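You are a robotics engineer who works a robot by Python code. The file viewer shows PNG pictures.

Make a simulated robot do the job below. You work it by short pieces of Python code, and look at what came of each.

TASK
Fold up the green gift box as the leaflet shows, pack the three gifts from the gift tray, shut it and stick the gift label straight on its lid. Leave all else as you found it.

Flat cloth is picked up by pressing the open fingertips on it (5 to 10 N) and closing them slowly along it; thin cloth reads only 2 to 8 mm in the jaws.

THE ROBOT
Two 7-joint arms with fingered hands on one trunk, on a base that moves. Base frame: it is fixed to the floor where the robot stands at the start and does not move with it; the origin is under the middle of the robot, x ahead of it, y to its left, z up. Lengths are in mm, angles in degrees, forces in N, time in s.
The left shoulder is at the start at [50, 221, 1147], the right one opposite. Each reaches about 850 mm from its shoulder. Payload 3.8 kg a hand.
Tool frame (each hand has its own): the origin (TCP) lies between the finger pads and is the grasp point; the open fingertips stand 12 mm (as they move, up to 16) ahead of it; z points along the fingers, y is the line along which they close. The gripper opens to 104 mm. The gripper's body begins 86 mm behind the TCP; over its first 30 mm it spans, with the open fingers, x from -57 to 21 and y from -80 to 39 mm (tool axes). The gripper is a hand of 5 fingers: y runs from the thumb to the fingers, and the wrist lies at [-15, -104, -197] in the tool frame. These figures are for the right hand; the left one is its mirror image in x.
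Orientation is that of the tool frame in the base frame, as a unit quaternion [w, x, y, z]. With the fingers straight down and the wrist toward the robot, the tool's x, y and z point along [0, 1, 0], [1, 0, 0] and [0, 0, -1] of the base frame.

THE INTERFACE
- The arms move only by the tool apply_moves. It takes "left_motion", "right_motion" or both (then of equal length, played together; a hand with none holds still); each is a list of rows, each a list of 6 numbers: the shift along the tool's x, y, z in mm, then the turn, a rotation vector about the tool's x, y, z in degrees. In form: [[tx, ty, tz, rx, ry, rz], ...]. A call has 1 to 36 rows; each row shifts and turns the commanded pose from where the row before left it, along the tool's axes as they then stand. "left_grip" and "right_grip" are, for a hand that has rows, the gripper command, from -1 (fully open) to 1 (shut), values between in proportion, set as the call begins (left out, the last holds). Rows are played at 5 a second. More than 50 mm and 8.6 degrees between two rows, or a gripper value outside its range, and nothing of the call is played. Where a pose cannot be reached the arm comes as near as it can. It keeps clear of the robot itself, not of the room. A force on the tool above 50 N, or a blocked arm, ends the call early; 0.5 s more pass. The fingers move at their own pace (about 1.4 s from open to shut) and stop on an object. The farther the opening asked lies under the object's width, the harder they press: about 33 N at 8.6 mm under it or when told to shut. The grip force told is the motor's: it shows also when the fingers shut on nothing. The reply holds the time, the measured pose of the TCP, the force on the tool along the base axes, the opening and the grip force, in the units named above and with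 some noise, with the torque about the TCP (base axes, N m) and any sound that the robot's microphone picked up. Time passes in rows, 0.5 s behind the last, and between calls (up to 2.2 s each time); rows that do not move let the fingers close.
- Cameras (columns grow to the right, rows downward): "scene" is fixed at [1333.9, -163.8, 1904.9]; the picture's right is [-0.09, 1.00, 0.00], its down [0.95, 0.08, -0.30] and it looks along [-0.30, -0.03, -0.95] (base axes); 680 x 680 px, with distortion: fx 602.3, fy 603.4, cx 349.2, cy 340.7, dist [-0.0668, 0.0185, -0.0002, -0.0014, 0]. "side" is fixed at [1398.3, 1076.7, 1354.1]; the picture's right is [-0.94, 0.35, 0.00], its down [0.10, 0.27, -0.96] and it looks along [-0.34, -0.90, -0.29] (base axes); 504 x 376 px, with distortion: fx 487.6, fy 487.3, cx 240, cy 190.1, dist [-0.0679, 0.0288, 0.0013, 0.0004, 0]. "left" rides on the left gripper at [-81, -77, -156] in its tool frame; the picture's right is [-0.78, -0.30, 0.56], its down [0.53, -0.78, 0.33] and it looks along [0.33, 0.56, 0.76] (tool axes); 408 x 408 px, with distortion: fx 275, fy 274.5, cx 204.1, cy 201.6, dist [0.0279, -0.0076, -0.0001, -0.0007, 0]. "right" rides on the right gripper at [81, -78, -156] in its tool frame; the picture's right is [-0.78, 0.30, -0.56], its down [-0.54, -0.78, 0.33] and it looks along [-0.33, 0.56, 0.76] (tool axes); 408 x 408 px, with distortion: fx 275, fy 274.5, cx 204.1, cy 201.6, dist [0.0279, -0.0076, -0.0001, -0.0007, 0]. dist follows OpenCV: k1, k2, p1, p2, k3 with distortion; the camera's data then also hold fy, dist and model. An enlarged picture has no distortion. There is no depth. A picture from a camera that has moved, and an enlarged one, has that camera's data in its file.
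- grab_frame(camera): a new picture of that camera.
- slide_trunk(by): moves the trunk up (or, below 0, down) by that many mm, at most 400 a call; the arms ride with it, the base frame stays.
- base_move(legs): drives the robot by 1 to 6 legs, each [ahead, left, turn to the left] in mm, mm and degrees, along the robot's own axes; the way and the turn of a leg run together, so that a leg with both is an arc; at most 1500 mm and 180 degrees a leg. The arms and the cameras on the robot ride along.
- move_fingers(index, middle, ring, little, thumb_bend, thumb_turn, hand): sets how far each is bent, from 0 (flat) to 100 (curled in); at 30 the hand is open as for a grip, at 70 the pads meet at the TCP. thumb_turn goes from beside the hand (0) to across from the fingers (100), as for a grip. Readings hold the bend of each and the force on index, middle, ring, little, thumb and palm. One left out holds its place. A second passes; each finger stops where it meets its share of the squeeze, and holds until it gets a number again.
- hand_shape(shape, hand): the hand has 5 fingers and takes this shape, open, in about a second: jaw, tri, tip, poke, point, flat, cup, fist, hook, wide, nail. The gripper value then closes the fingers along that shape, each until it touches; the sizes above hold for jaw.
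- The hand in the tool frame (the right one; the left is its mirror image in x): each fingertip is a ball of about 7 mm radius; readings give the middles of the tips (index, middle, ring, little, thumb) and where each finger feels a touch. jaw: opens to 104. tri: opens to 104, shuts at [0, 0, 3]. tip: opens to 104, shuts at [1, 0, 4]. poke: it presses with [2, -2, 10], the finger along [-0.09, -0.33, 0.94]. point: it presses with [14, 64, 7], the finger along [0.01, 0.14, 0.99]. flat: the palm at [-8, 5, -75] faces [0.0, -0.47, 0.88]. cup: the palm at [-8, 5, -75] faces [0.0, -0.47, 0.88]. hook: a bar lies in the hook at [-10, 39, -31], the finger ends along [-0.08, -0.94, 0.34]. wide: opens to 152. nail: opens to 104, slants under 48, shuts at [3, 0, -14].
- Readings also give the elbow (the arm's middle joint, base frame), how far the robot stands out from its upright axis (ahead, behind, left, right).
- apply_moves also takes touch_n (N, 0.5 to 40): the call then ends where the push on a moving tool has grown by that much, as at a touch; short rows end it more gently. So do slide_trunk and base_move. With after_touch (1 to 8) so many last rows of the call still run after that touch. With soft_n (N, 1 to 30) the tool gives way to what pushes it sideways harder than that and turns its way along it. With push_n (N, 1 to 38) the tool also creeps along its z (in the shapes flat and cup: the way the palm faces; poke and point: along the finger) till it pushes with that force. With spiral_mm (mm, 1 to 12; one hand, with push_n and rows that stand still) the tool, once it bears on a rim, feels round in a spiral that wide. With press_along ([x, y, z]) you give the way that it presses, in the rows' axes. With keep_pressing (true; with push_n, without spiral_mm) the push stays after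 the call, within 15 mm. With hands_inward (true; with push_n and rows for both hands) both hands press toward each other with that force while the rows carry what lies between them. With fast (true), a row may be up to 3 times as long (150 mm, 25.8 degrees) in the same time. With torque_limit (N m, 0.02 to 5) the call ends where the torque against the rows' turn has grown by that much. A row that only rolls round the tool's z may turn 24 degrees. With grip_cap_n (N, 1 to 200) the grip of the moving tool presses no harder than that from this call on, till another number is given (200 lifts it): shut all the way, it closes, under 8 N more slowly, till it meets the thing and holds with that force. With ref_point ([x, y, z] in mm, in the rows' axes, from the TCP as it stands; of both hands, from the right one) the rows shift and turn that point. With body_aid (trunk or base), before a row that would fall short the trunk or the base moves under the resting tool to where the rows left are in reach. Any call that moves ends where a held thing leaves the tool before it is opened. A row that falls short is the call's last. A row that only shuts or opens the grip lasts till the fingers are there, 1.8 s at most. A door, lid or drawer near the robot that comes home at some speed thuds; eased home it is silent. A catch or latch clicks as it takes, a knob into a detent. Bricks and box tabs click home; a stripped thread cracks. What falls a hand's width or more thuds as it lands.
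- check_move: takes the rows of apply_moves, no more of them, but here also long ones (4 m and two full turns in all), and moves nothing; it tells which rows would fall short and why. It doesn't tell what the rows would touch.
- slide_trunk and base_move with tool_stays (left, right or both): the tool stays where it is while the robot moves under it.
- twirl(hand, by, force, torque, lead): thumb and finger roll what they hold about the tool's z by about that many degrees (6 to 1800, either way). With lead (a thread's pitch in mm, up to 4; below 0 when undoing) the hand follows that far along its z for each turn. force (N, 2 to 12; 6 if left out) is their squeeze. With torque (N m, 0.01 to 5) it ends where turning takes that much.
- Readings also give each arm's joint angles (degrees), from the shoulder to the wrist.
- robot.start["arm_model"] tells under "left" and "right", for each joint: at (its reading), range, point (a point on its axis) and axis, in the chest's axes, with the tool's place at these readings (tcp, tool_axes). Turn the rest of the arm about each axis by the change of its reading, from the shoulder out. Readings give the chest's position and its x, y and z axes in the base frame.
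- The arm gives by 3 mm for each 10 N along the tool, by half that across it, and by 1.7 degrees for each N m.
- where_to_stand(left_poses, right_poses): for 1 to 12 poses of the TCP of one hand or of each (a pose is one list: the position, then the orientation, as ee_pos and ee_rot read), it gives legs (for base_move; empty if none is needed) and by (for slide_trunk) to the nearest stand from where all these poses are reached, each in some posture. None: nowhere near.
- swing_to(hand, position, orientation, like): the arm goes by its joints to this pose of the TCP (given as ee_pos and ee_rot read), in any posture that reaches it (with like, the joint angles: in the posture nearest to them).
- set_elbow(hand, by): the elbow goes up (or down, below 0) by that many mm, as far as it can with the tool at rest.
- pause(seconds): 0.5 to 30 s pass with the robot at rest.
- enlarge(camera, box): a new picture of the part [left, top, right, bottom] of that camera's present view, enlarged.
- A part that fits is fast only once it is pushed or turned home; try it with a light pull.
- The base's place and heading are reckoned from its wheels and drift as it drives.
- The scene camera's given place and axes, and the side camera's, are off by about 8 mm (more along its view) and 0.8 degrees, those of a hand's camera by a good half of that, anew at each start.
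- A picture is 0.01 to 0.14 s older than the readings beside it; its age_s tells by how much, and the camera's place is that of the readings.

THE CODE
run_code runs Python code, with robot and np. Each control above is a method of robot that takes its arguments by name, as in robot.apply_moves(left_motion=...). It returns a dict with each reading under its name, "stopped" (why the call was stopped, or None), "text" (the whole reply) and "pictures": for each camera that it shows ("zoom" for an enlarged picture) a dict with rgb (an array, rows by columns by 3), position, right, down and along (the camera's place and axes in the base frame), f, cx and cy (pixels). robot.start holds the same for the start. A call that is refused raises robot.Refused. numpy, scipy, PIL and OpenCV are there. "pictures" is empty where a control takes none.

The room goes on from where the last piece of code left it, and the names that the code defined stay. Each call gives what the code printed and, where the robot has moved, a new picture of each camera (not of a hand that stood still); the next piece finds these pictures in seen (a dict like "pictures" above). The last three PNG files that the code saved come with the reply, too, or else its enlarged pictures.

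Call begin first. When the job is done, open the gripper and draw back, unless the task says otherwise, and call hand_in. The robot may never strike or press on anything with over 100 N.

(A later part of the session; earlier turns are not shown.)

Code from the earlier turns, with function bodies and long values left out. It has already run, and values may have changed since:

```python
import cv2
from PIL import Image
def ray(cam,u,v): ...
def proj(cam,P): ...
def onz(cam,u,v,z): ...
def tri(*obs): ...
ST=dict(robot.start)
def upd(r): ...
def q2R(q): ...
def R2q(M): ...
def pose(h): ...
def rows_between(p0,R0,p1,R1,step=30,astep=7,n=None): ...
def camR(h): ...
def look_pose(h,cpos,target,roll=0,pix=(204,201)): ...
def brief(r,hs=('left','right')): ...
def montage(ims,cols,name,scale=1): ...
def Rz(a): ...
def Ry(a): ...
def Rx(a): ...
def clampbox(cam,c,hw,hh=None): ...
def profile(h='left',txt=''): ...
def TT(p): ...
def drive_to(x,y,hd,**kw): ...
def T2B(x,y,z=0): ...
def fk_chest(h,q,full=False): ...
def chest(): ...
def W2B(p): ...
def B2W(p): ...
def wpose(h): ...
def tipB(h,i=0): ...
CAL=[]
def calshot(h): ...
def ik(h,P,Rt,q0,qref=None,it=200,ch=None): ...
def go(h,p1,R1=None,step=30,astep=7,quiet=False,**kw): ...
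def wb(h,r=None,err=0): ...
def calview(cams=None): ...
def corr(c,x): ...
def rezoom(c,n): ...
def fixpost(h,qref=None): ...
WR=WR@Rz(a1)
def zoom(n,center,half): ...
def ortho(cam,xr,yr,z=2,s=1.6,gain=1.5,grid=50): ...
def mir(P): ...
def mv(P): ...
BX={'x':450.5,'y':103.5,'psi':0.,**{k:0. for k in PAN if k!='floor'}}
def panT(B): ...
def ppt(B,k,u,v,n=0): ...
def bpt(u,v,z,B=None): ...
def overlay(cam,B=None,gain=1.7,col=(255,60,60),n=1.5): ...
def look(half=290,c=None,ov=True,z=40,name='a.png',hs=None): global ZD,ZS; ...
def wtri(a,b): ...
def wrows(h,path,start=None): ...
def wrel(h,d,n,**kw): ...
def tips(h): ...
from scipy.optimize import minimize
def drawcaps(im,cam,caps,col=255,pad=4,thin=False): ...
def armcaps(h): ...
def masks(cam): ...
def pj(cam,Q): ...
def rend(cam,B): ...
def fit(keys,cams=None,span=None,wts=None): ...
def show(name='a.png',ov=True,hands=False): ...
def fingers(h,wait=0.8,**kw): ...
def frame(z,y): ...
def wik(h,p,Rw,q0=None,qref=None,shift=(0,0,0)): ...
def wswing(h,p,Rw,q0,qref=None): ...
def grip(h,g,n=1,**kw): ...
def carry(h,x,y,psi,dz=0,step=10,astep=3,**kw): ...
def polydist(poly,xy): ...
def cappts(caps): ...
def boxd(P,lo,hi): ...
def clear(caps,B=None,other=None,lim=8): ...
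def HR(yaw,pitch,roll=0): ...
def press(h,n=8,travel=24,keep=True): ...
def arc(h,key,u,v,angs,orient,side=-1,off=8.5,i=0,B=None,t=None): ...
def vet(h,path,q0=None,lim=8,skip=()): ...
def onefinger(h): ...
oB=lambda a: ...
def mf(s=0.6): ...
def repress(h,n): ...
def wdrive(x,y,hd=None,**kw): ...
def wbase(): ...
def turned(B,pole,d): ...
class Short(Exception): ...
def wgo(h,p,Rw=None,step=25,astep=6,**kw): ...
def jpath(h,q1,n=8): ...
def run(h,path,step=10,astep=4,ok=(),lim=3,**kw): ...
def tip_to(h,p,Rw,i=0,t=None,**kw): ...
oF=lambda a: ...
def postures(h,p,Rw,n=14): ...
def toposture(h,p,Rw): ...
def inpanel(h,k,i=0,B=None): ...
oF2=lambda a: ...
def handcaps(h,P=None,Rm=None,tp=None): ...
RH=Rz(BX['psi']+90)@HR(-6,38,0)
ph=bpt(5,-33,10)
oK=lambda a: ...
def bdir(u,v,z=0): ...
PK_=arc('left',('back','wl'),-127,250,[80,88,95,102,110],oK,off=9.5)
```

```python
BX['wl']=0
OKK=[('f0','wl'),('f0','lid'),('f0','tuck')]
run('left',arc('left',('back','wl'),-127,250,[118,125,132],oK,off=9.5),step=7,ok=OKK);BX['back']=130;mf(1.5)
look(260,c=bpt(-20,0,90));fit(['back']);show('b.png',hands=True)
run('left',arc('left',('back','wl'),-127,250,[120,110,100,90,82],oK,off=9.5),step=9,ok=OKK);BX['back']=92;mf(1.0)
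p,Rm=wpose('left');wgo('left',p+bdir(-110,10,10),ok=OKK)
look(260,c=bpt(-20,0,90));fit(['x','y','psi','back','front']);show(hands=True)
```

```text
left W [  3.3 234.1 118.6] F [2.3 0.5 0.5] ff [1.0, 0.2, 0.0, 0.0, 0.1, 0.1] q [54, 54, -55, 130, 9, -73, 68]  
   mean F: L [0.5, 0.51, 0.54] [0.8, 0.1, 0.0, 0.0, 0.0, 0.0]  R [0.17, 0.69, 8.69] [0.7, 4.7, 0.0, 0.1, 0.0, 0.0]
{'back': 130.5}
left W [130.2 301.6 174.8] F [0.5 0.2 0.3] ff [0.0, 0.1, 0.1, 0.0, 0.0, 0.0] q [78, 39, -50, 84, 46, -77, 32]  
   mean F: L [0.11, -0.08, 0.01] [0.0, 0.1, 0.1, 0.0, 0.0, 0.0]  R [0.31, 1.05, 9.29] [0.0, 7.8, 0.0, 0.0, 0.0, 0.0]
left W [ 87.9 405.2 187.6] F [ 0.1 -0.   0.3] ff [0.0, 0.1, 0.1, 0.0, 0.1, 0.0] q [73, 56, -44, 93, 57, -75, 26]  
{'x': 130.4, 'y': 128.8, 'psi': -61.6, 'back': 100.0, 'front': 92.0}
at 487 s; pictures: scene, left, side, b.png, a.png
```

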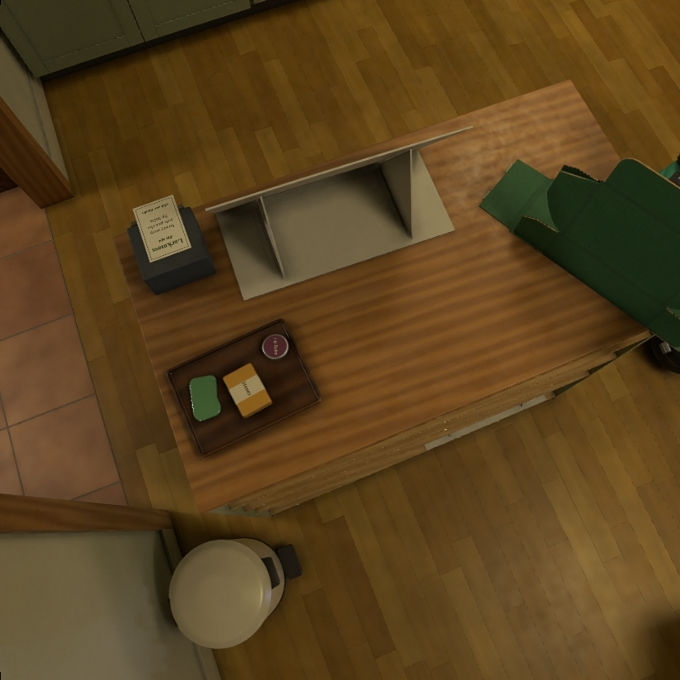

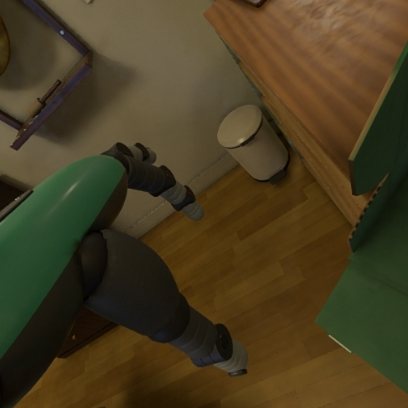

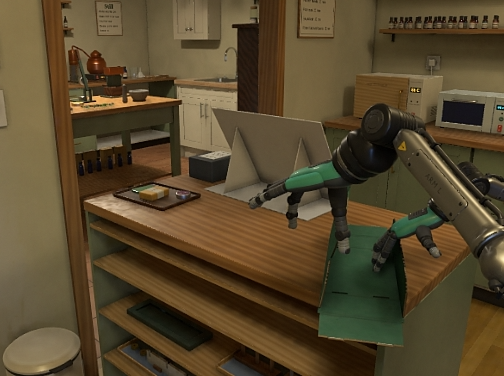

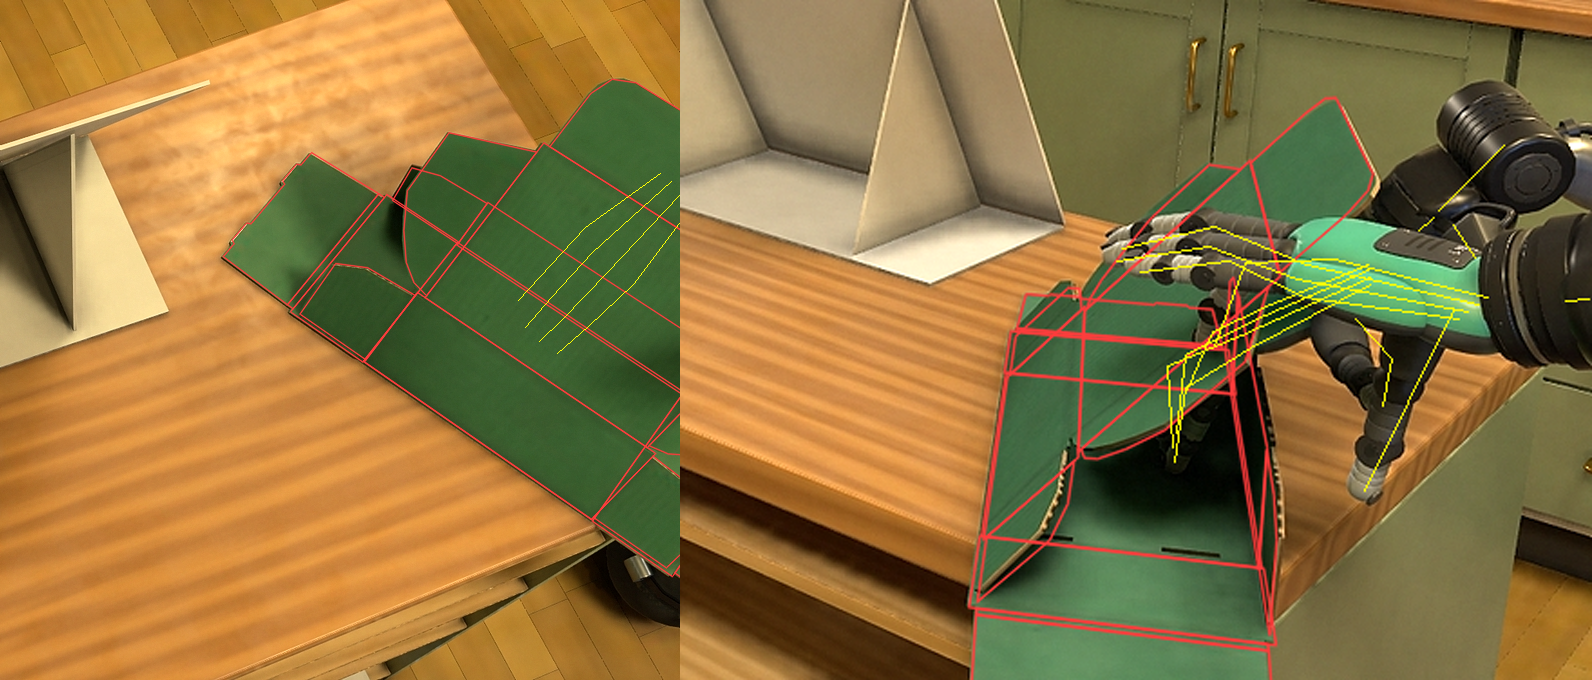

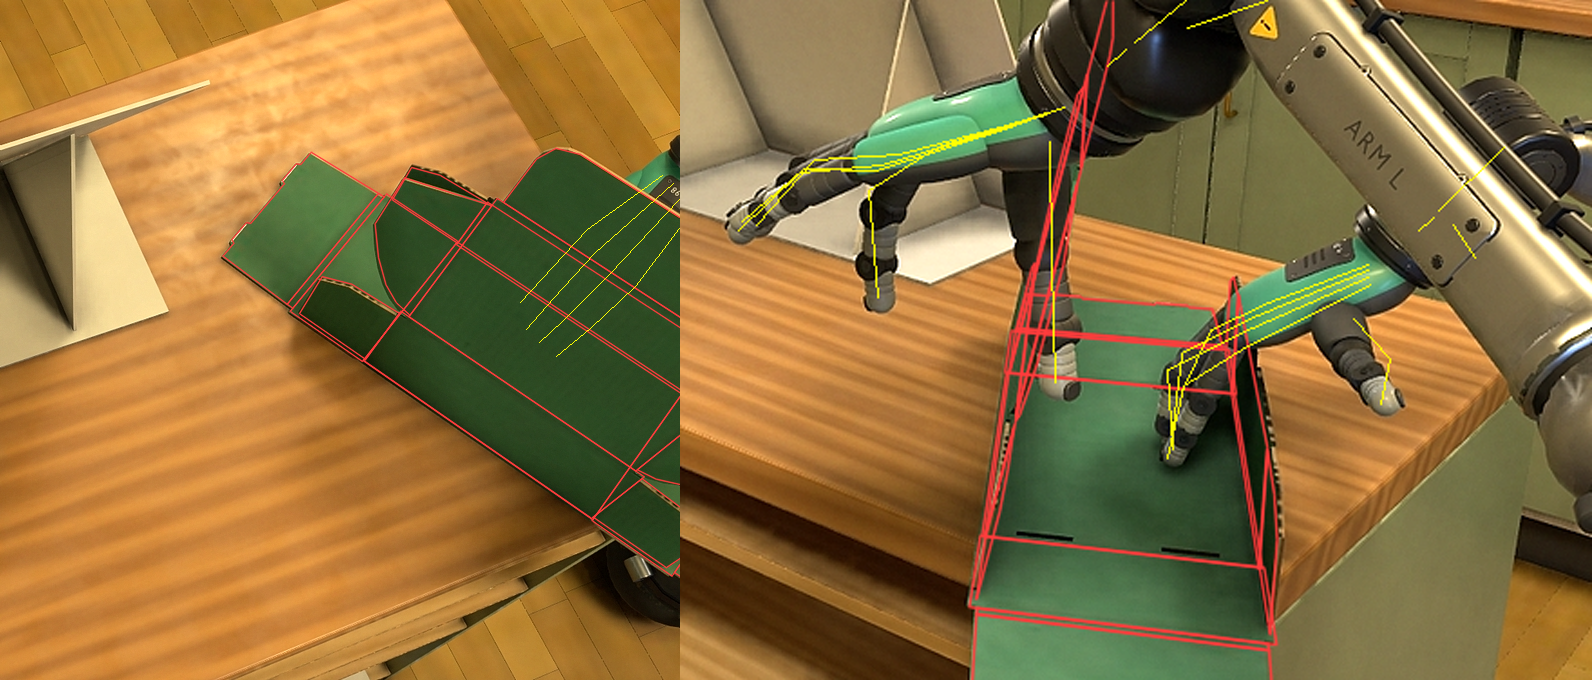

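```python
fingers('right',thumb_bend=22,thumb_turn=100,wait=1.0);repress('right',10);print(tips('right')[4],ST['right_fingertips'][4])
wgo('left',[20,470,170],HR(-15,30))
onefinger('left')
look(260,c=bpt(-20,0,90));fit(['x','y','psi','back']);BX['front']=89;show(hands=True)
oE=lambda a:Rz(90)@HR(np.interp(a,[0,130],[-30,-88]),36,0)
PE=arc('left','efl',-168,-98,[-15,0,20,45,70,90,110,130],oE)
vet('left',PE,lim=10)
oE2=lambda a:Rz(90)@HR(np.interp(a,[0,40,130],[-102,-92,-75]),33,0)
PE2=arc('left','ebl',-168,98,[-15,0,20,45,70,90,110,130],oE2,B=dict(BX,efl=92,back=92))
vet('left',PE2,lim=10)
```

```text
right W [45.  95.3 14.3] F [-2.6 -0.3  7.2] ff [0.0, 6.8, 0.0, 0.4, 0.0, 0.0] q [59, 13, -49, 84, 33, -77, 23]  
[-16.8  69.3  16.9] [0.1, -67.1, -0.8]
left W [ 18.4 469.6 171. ] F [ 0.1 -0.7 -0.2] ff [0.0, 0.0, 0.0, 0.0, 0.1, 0.0] q [61, 75, -37, 99, 80, -68, 5]  
[[-12.2, 96.3, -24.4], [10.1, -17.9, -22.5], [23.4, -24.2, -24.8], [39.0, -15.6, -36.6], [-43.2, 36.7, -41.0]] [0.0, 83.0, 84.0, 84.0, 100.0, 54.0]
{'x': 130.4, 'y': 128.8, 'psi': -61.6, 'back': 100.0}
0 [-129.7  241.6    2.2] [30, 51, -39, 137, 26, -90, 57]  {'f0d-efl': 0}
1 [-119.3  251.9    2.5] [30, 52, -38, 135, 28, -88, 56]  {'f0d-efl': -1}
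2 [-98.7 275.5   2.8] [30, 59, -35, 131, 38, -77, 45]  {'f0d-efl': 0}
3 [-67.2 294.8   3.2] [34, 61, -35, 123, 50, -67, 27]  {'f0d-efl': 0}
4 [-33.8 302.1   3.5] [39, 58, -36, 112, 61, -65, 7]  {'f0d-efl': -1}
5 [ -9.  299.8   3.6] [43, 53, -36, 103, 67, -67, -8]  {'f0d-efl': 0}
6 [ 12.  291.7   3.6] [47, 47, -36, 94, 71, -70, -22]  {'f0d-efl': -1}
7 [ 27.8 279.5   3.4] [51, 41, -36, 86, 74, -75, -34]  {'f0d-efl': 0}
0 [121.7 413.8  -1.7] [86, 21, -25, 5, 67, -86, -95] IK! 17 1 {'f0d-ebl': 0}
1 [107.5 410.8  -2.1] [83, 22, -25, 9, 69, -86, -93] IK! 2 0 {'f0d-ebl': -1}
2 [ 82.5 399.5  -2.8] [167, 87, 34, 5, 137, -112, -169] IK! 992 129 {'f0d-ebl': -1}
3 [ 58.1 377.6  -3.6] [167, -20, -14, 5, 106, -112, -169] IK! 954 178 {'f0d-ebl': -1, 'f1d-il': 9}
4 [ 45.4 351.1  -4.1] [167, -20, -19, 5, 92, -112, -169] IK! 892 178 {'f0d-ebl': -1, 'f2d-il': 9, 'f1d-il': 7}
5 [ 43.  329.2  -4.4] [167, -20, -15, 5, 90, -112, -169] IK! 888 178 {'f0d-ebl': -1, 'f2d-il': 9, 'f1d-il': 7}
6 [ 47.1 309.2  -4.3] [167, -20, -20, 5, 84, -110, -169] IK! 860 180 {'f0d-ebl': -1, 'f2d-il': 9, 'f1d-il': 7}
7 [ 56.6 293.1  -4.1] [167, -20, -20, 5, 84, -111, -169] IK! 851 177 {'f0d-ebl': 0, 'f1d-sl': 9, 'f1d-tl': 8, 'f2d-il': 9, 'f1d-il': 7}
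at 498 s; pictures: scene, right, left, side, a.png
```

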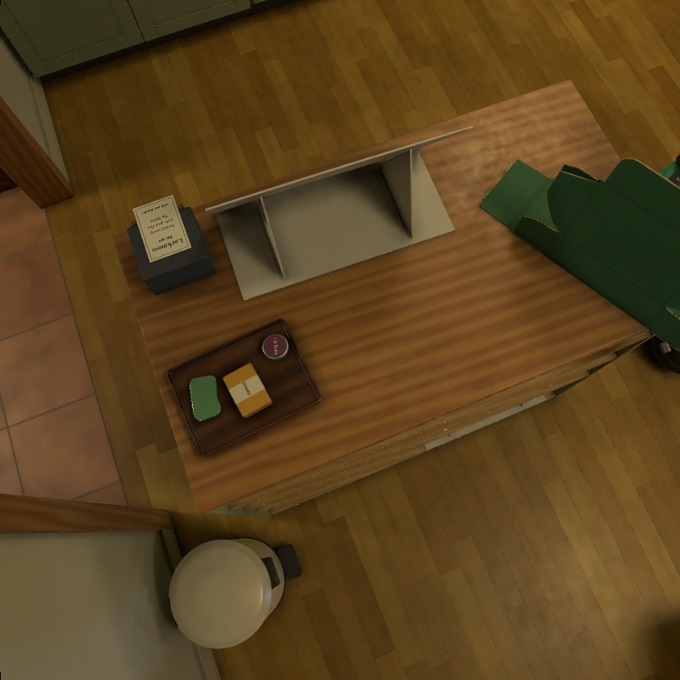

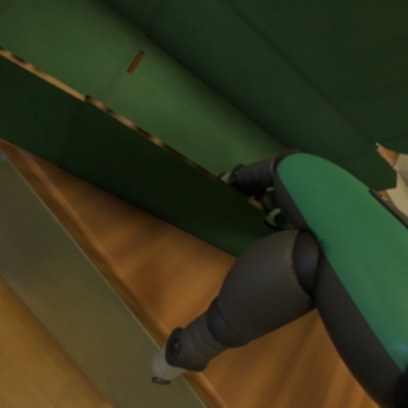

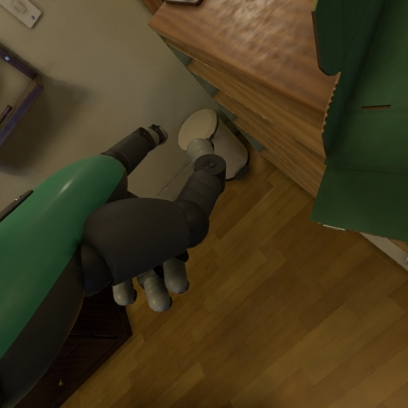

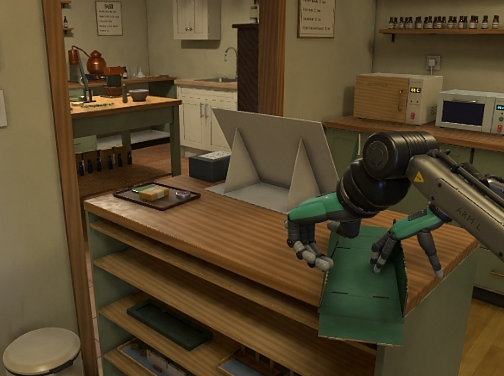

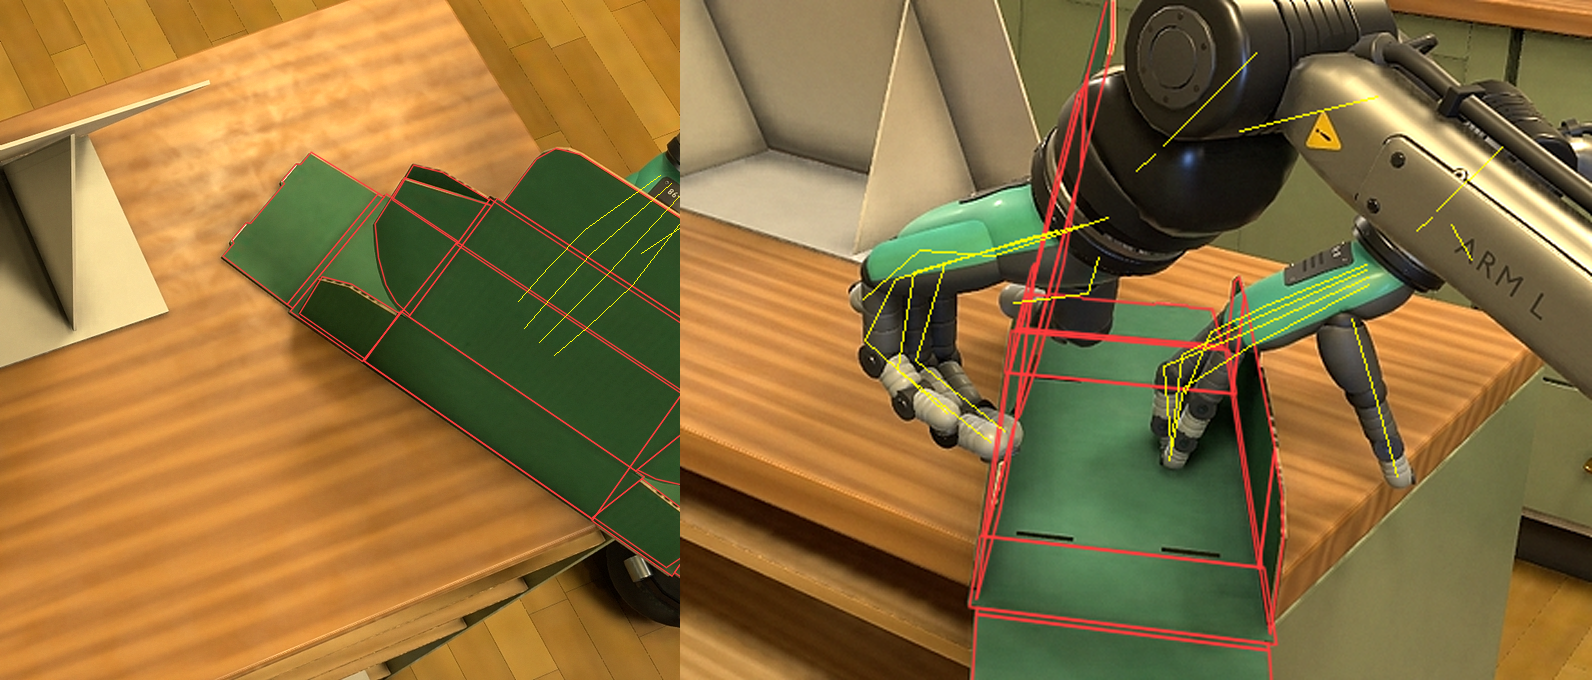

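```python
def onefinger(h):
    upd(robot.hand_shape(shape='flat',hand=h))
    for k in range(2): fingers(h,index=0,middle=100,ring=100,little=100,wait=0)
    for k in range(2): fingers(h,thumb_bend=98,thumb_turn=87,wait=0)
    print(ST[h+'_fingertips'],ST[h+'_bend'])
fingers('left',middle=100,ring=100,little=100,wait=0);fingers('left',thumb_bend=98,thumb_turn=87,wait=0);print(ST['left_fingertips'])
oE=lambda a:Rz(90)@HR(np.interp(a,[0,130],[-35,-88]),36,0)
T_L=np.array(ST['left_fingertips'][0])
PE=arc('left','efl',-168,-98,[-18,0,15,30,45],oE,t=T_L)
PE[0]=(PE[0][0],PE[0][1],BX)
run('left',[([-70,440,110],HR(-25,35)),(PE[0][0]+[-5,50,70],PE[0][1]),(PE[0][0]+[0,0,30],None),PE[0]],step=20,astep=6)
run('left',PE[1:],step=6,ok=[('f0','efl')]);BX['efl']=45;mf()
look(200,c=bpt(-90,0,50));fit(['efl']);show(hands=True)
```

```text
[[-12.2, 96.3, -24.4], [10.7, -16.0, -46.3], [23.3, -20.5, -48.9], [42.8, -16.3, -62.7], [-16.9, 34.2, -32.4]]
left W [-130.8  247.1    1. ] F [-0.1  0.6  0. ] ff [0.0, 0.1, 0.0, 0.1, 0.0, 0.2] q [45, 63, -55, 137, 34, -79, 62]  
left W [-63.4 300.6   3.6] F [-0.4 -0.6 -0.3] ff [0.8, 0.1, 0.0, 0.1, 0.0, 0.0] q [48, 69, -51, 121, 57, -59, 27]  
   mean F: L [-1.12, 0.21, 0.05] [0.6, 0.1, 0.0, 0.1, 0.0, 0.1]  R [0.22, 0.36, 8.57] [0.9, 5.2, 0.1, 0.4, 0.0, 0.0]
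{'efl': 45.0}
at 510 s; pictures: scene, left, side, a.png
```

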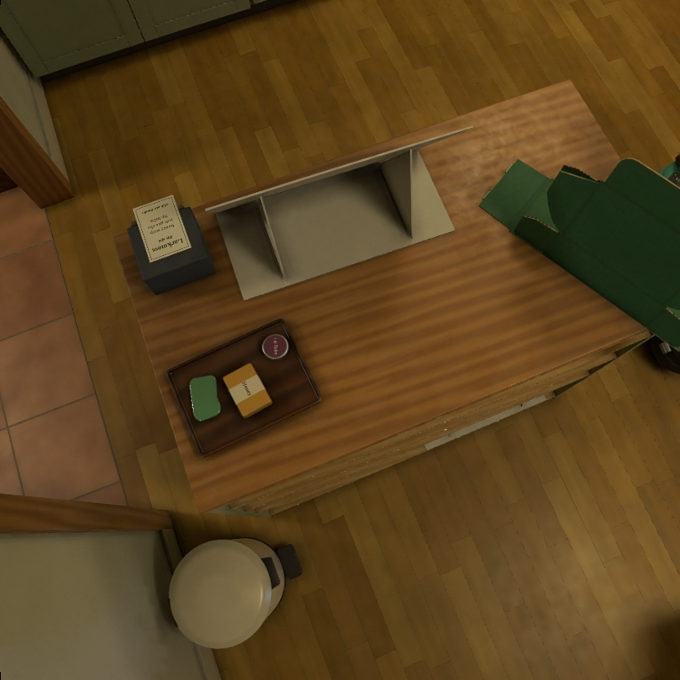

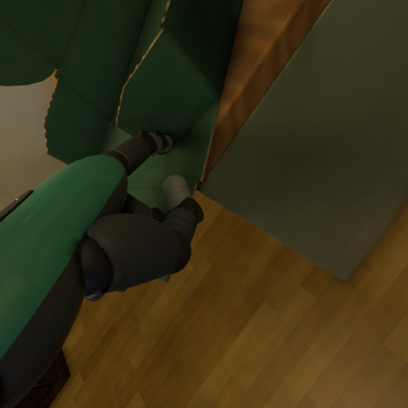

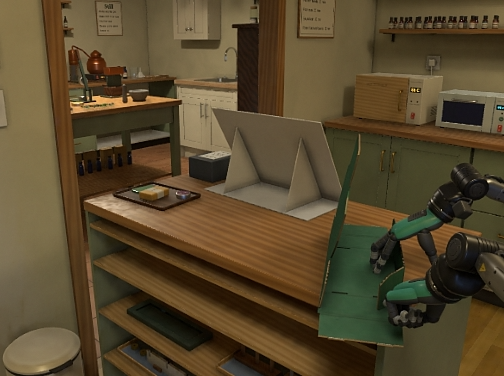

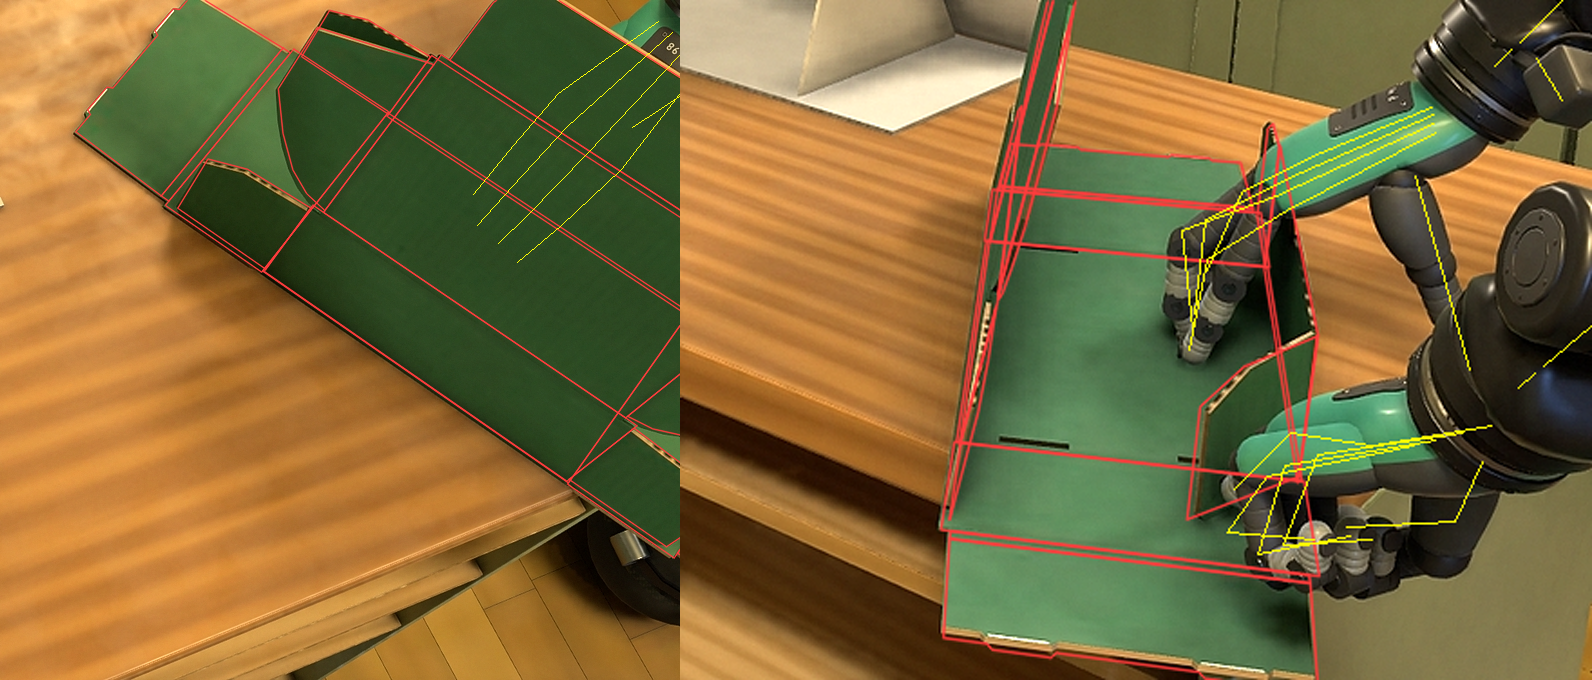

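```python
OKE=[('f0','efl')]
run('left',arc('left','efl',-168,-98,[60,75,90,105,115,124],oE),step=6,ok=OKE);BX['efl']=122;mf(1.0);print(inpanel('left','efl'))
run('left',arc('left','efl',-168,-98,[110,95,80],oE),step=7,ok='*');BX['efl']=88
p,Rm=wpose('left');wgo('left',p+bdir(-70,-10,50),ok=OKE)
def hview(h,name='b.png',s=2.2,ov=True):
    cam=robot.grab_frame(camera=h)['pictures'][h];cam=handcorr(cam,h)
    big=dict(cam,rgb=cv2.resize(cam['rgb'],None,fx=s,fy=s,interpolation=cv2.INTER_CUBIC),f=cam['f']*s,fy=cam['fy']*s,cx=(cam['cx']+.5)*s-.5,cy=(cam['cy']+.5)*s-.5)
    im=overlay(big,gain=2.2) if ov else np.clip(big['rgb']*2.2,0,255).astype(np.uint8)
    Image.fromarray(im).save(name);return big
HC={'left':np.zeros(6),'right':np.zeros(6)}
def handcorr(cam,h):
    Rt=pose(h)[1];x=HC[h];return corr(cam,np.r_[Rt@x[:3],Rt@x[3:]])
HL=hview('left')
look(200,c=bpt(-90,0,50));show(hands=True)
```

```text
left W [ 22.9 279.6   7.7] F [-0.4  1.   0.8] ff [0.7, 0.0, 0.0, 0.0, 0.0, 0.0] q [61, 49, -52, 88, 83, -65, -28]  
   mean F: L [0.35, 0.68, 0.12] [0.8, 0.1, 0.0, 0.0, 0.0, 0.0]  R [0.23, 0.28, 9.88] [0.0, 12.4, 0.0, 0.0, 0.1, 0.0]
[-168.8 -100.4   -5. ]
left W [-17.5 301.1   3.6] F [-0.6 -0.1  0.6] ff [0.0, 0.1, 0.1, 0.0, 0.0, 0.0] q [53, 61, -51, 106, 71, -58, 0]  
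left W [-60.4 357.9  53.4] F [0.  0.4 0.7] ff [0.0, 0.0, 0.1, 0.0, 0.0, 0.0] q [50, 77, -45, 115, 84, -57, -5]
at 519 s; pictures: scene, left, side, b.png, a.png
```

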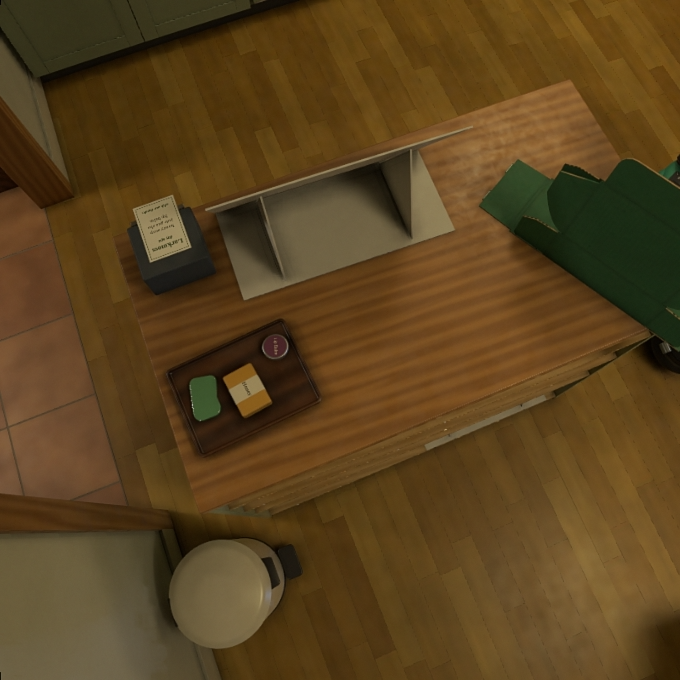

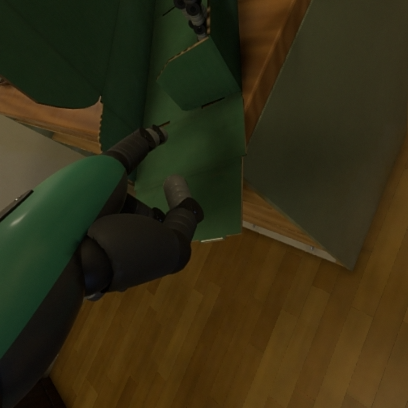

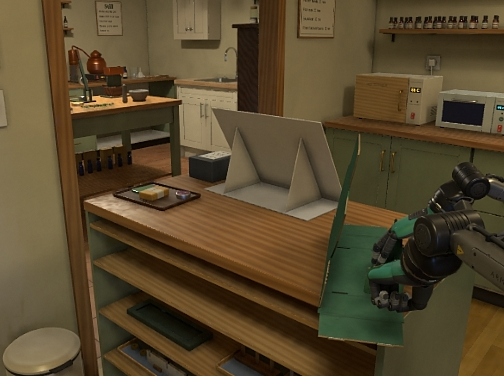

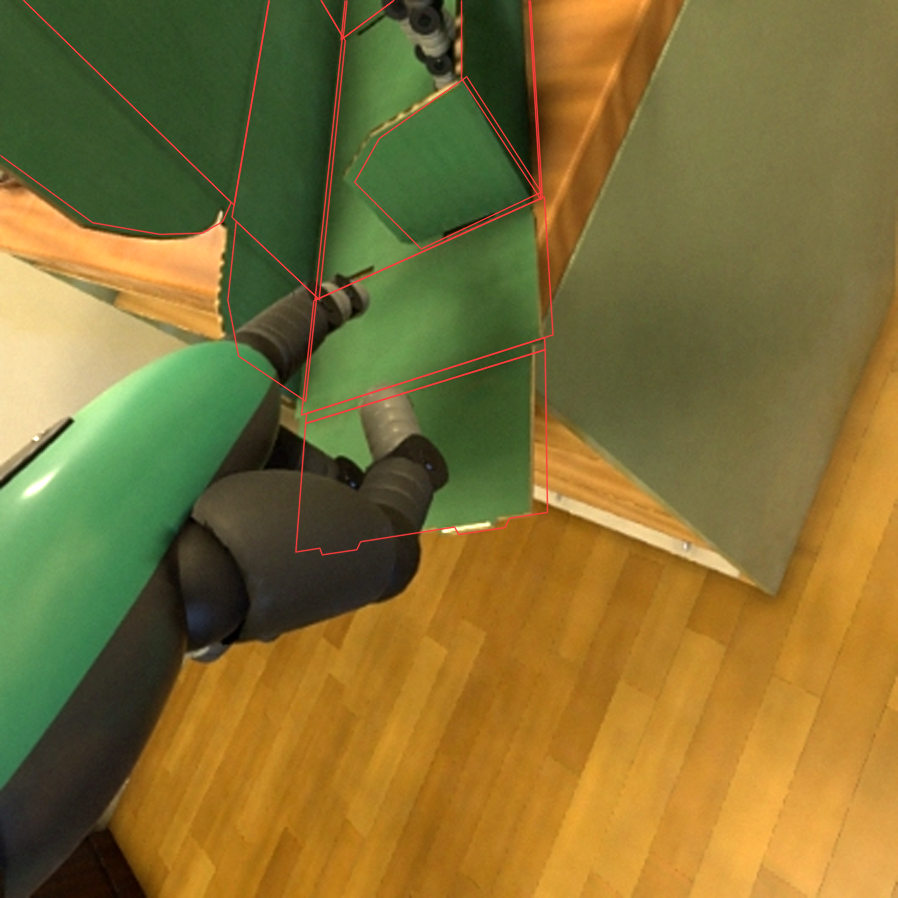

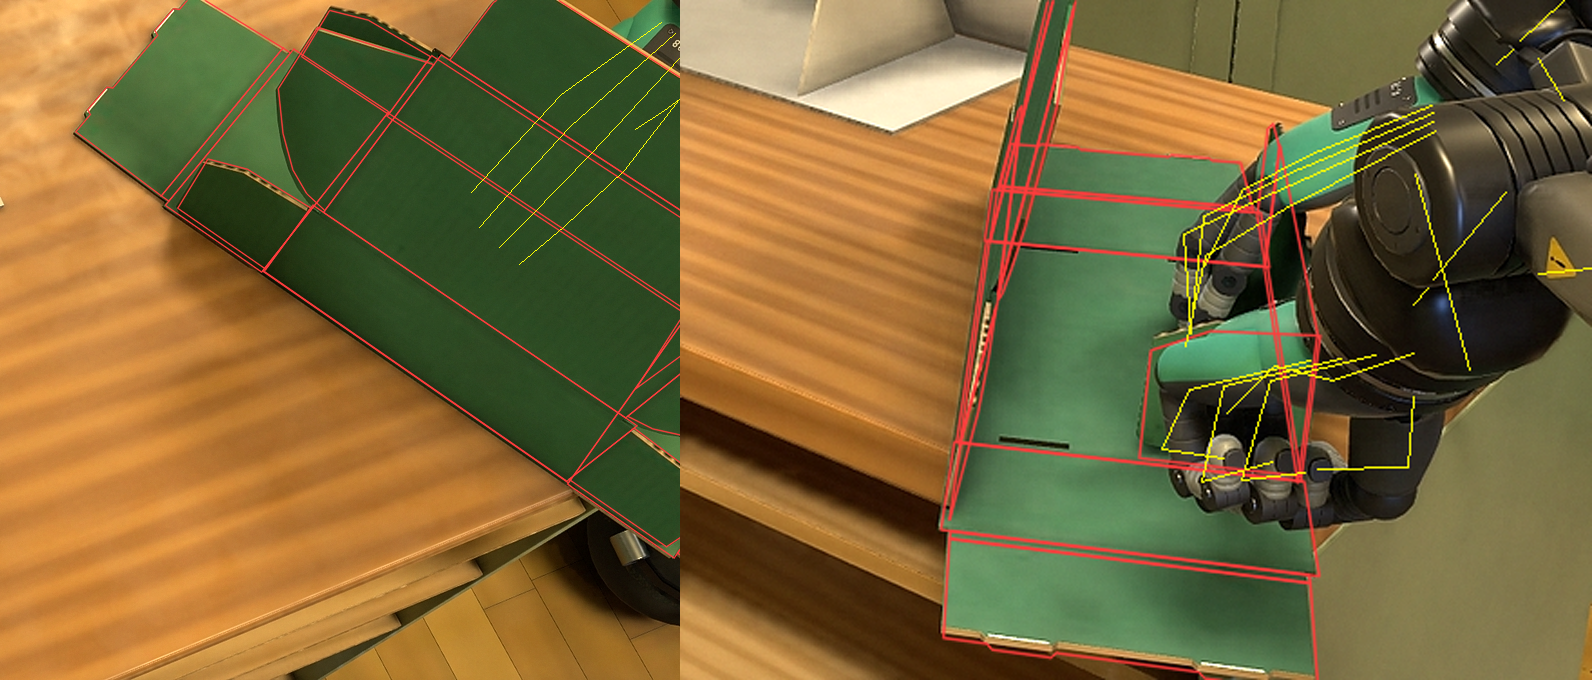

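```python
def undist(cam):
    K=np.array([[cam['f'],0,cam['cx']],[0,cam['fy'],cam['cy']],[0,0,1.]]);K2=K.copy();K2[1,1]=cam['f']
    c={k:v for k,v in cam.items() if k not in('dist','fy','model')};c['rgb']=cv2.undistort(cam['rgb'],K,np.array(cam['dist']),None,K2);return c
def upsc(cam,s):
    c=dict(cam,rgb=cv2.resize(cam['rgb'],None,fx=s,fy=s,interpolation=cv2.INTER_CUBIC),f=cam['f']*s,cx=(cam['cx']+.5)*s-.5,cy=(cam['cy']+.5)*s-.5)
    if 'fy' in cam:c['fy']=cam['fy']*s
    return c
B0=dict({k:0. for k in BX},x=450.5,y=103.5)
TPP={'left':[[-14.4,61.8,0.1],[10.1,-7.7,-57.2],[24.2,-8.8,-62.1],[37.8,-10.3,-67.1],[-16.7,30,-26.8]]}
TPP['right']=[[-a,b,c] for a,b,c in TPP['left']]
ims=[]
for h in('left','right'):
    data=[]
    for k,e in enumerate(CAL):
        if e['h']!=h or k in(4,6,8,9): continue
        cam=upsc(undist(e['hand']),2);f=cv2.GaussianBlur(cam['rgb'],(3,3),0).astype(float)+1
        g=(f[...,1]>f[...,0]*1.1)&(f[...,1]>f[...,2]*1.2);w=(f[...,0]>f[...,1]*1.1)
        ig=np.zeros(g.shape,np.uint8);P,Rt=e['pose']
        drawcaps(ig,cam,[c for c in handcaps(h,B2W(P),WR.T@Rt,TPP[h]) if not c[3].startswith('cam')],pad=6)
        data.append((cam,((g.astype(np.float32)-w)*(ig==0)).astype(np.float32),Rt))
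    def cost(x): return -sum(float(cv2.multiply(M,rend(corr(c,np.r_[Rt@x[:3],Rt@x[3:]]),B0).astype(np.float32)).sum())/255 for c,M,Rt in data)+8*((x[:3]/4)**2).sum()+8*((x[3:]/0.45)**2).sum()
    sc_=np.array([4,4,4,.5,.5,.5]);x0=np.zeros(6)
    for rep in range(2):
        s=minimize(lambda y:cost(y*sc_),x0,method='Nelder-Mead',options=dict(maxfev=350,initial_simplex=np.r_[[x0],x0+np.eye(6)*(1 if rep==0 else .5)]));x0=s.x
    HC[h]=s.x*sc_;print(h,np.round(HC[h],2),cost(np.zeros(6)),s.fun)
    for c,M,Rt in data[:2]+data[-1:]: ims.append(overlay(corr(c,np.r_[Rt@HC[h][:3],Rt@HC[h][3:]]),B0,2.0))
montage(ims,3,'a.png',0.62)
```

```text
left [-4.8 -2.3  2.4 -0.3 -0.  -0.1] -686185.0274509804 -706259.0030141609
right [-0.4  0.7 -2.5  0.1  0.   0.2] -454982.0156862745 -457559.70649047196
at 519 s; pictures: a.png
```

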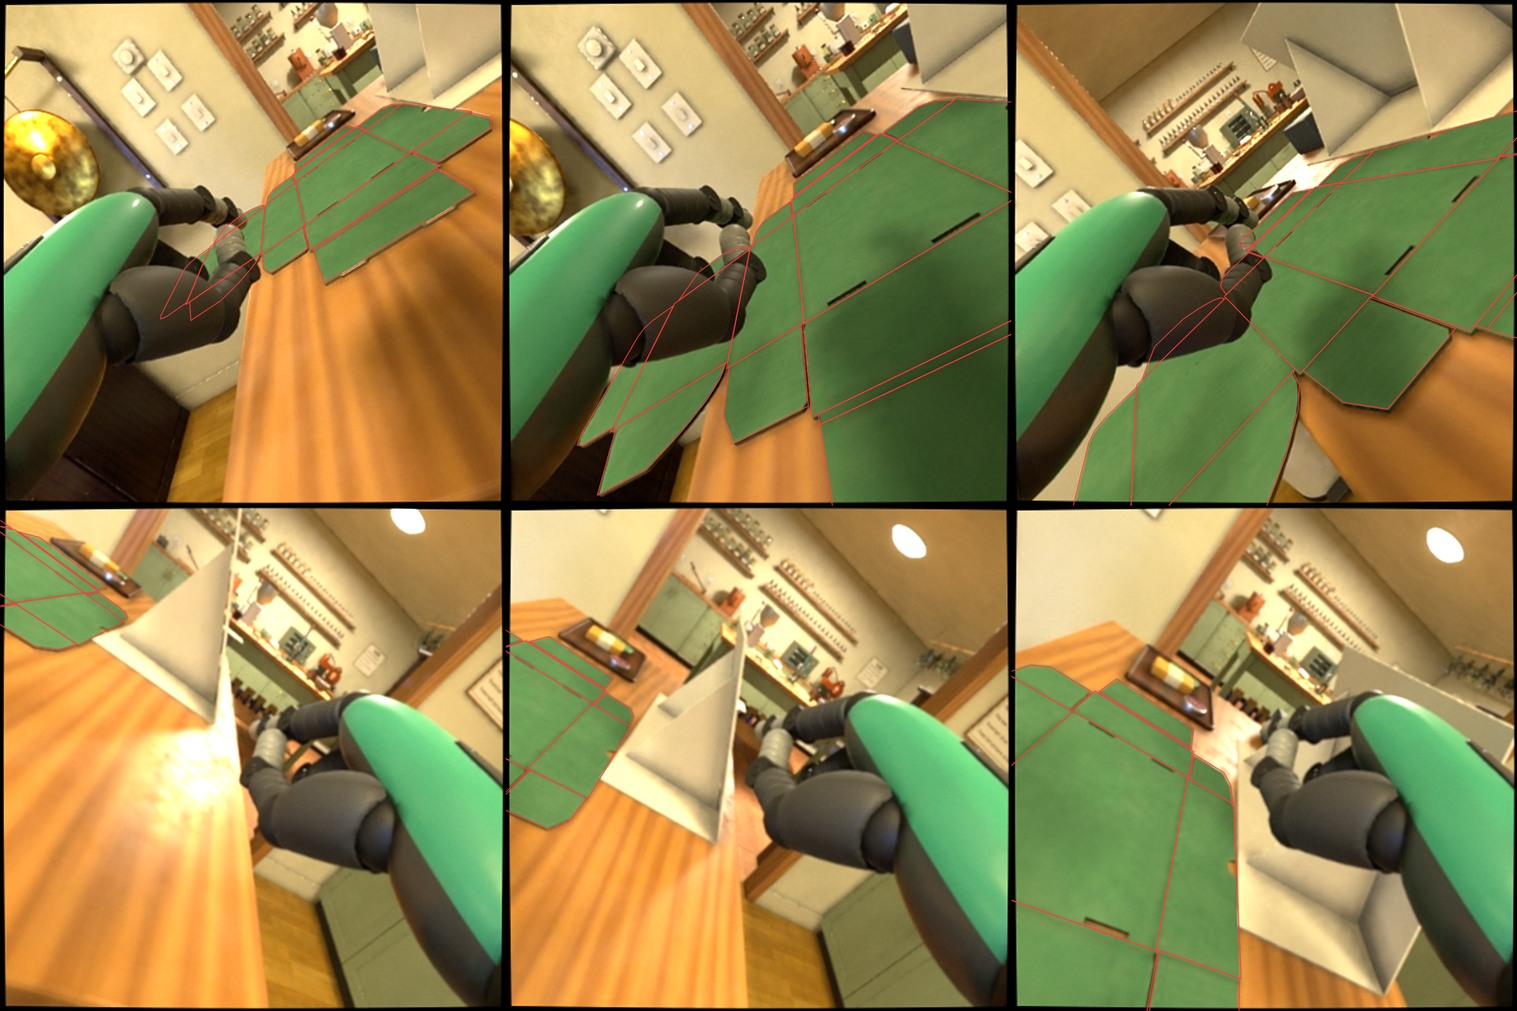

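```python
oN=lambda a:Rz(90)@HR(-45,18,0)
PN=arc('left',('back','lid'),-88,215,[112,100,94,88,85],oN,side=1)
PN[0]=(PN[0][0],PN[0][1],BX)
p,Rm=wpose('left')
run('left',[(p+[0,0,50],Rm),(PN[0][0]+bdir(-30,-20,0),PN[0][1]),PN[0]],step=18,astep=6)
run('left',PN[1:],step=5,ok=[('f0','lid'),('f0','wl')]);mf();BX['back']=86
run('left',[PN[0][:2]],step=10,ok=[('f0','lid'),('f0','wl')])
look(260,c=bpt(-20,0,90));fit(['back']);HL=hview('left');show(hands=True)
```

```text
left W [ 24.8 248.3  78.2] F [ 0.2 -0.  -0.3] ff [0.0, 0.1, 0.1, 0.1, 0.0, 0.0] q [55, 56, -50, 116, 38, -59, 42]  
left W [ 77.1 280.3  91.8] F [ 0.3 -0.1  0. ] ff [0.1, 0.0, 0.0, 0.1, 0.0, 0.1] q [59, 53, -49, 104, 46, -56, 31]  
   mean F: L [0.19, 0.07, -0.03] [0.1, 0.0, 0.0, 0.0, 0.0, 0.0]  R [0.09, 0.32, 10.34] [0.6, 5.4, 0.1, 0.1, 0.1, 0.0]
left W [ 22.2 248.5  78.4] F [0.5 0.1 0.3] ff [0.1, 0.0, 0.1, 0.0, 0.1, 0.0] q [54, 56, -50, 117, 37, -58, 42]  
{'back': 85.0}
at 530 s; pictures: scene, left, side, b.png, a.png
```

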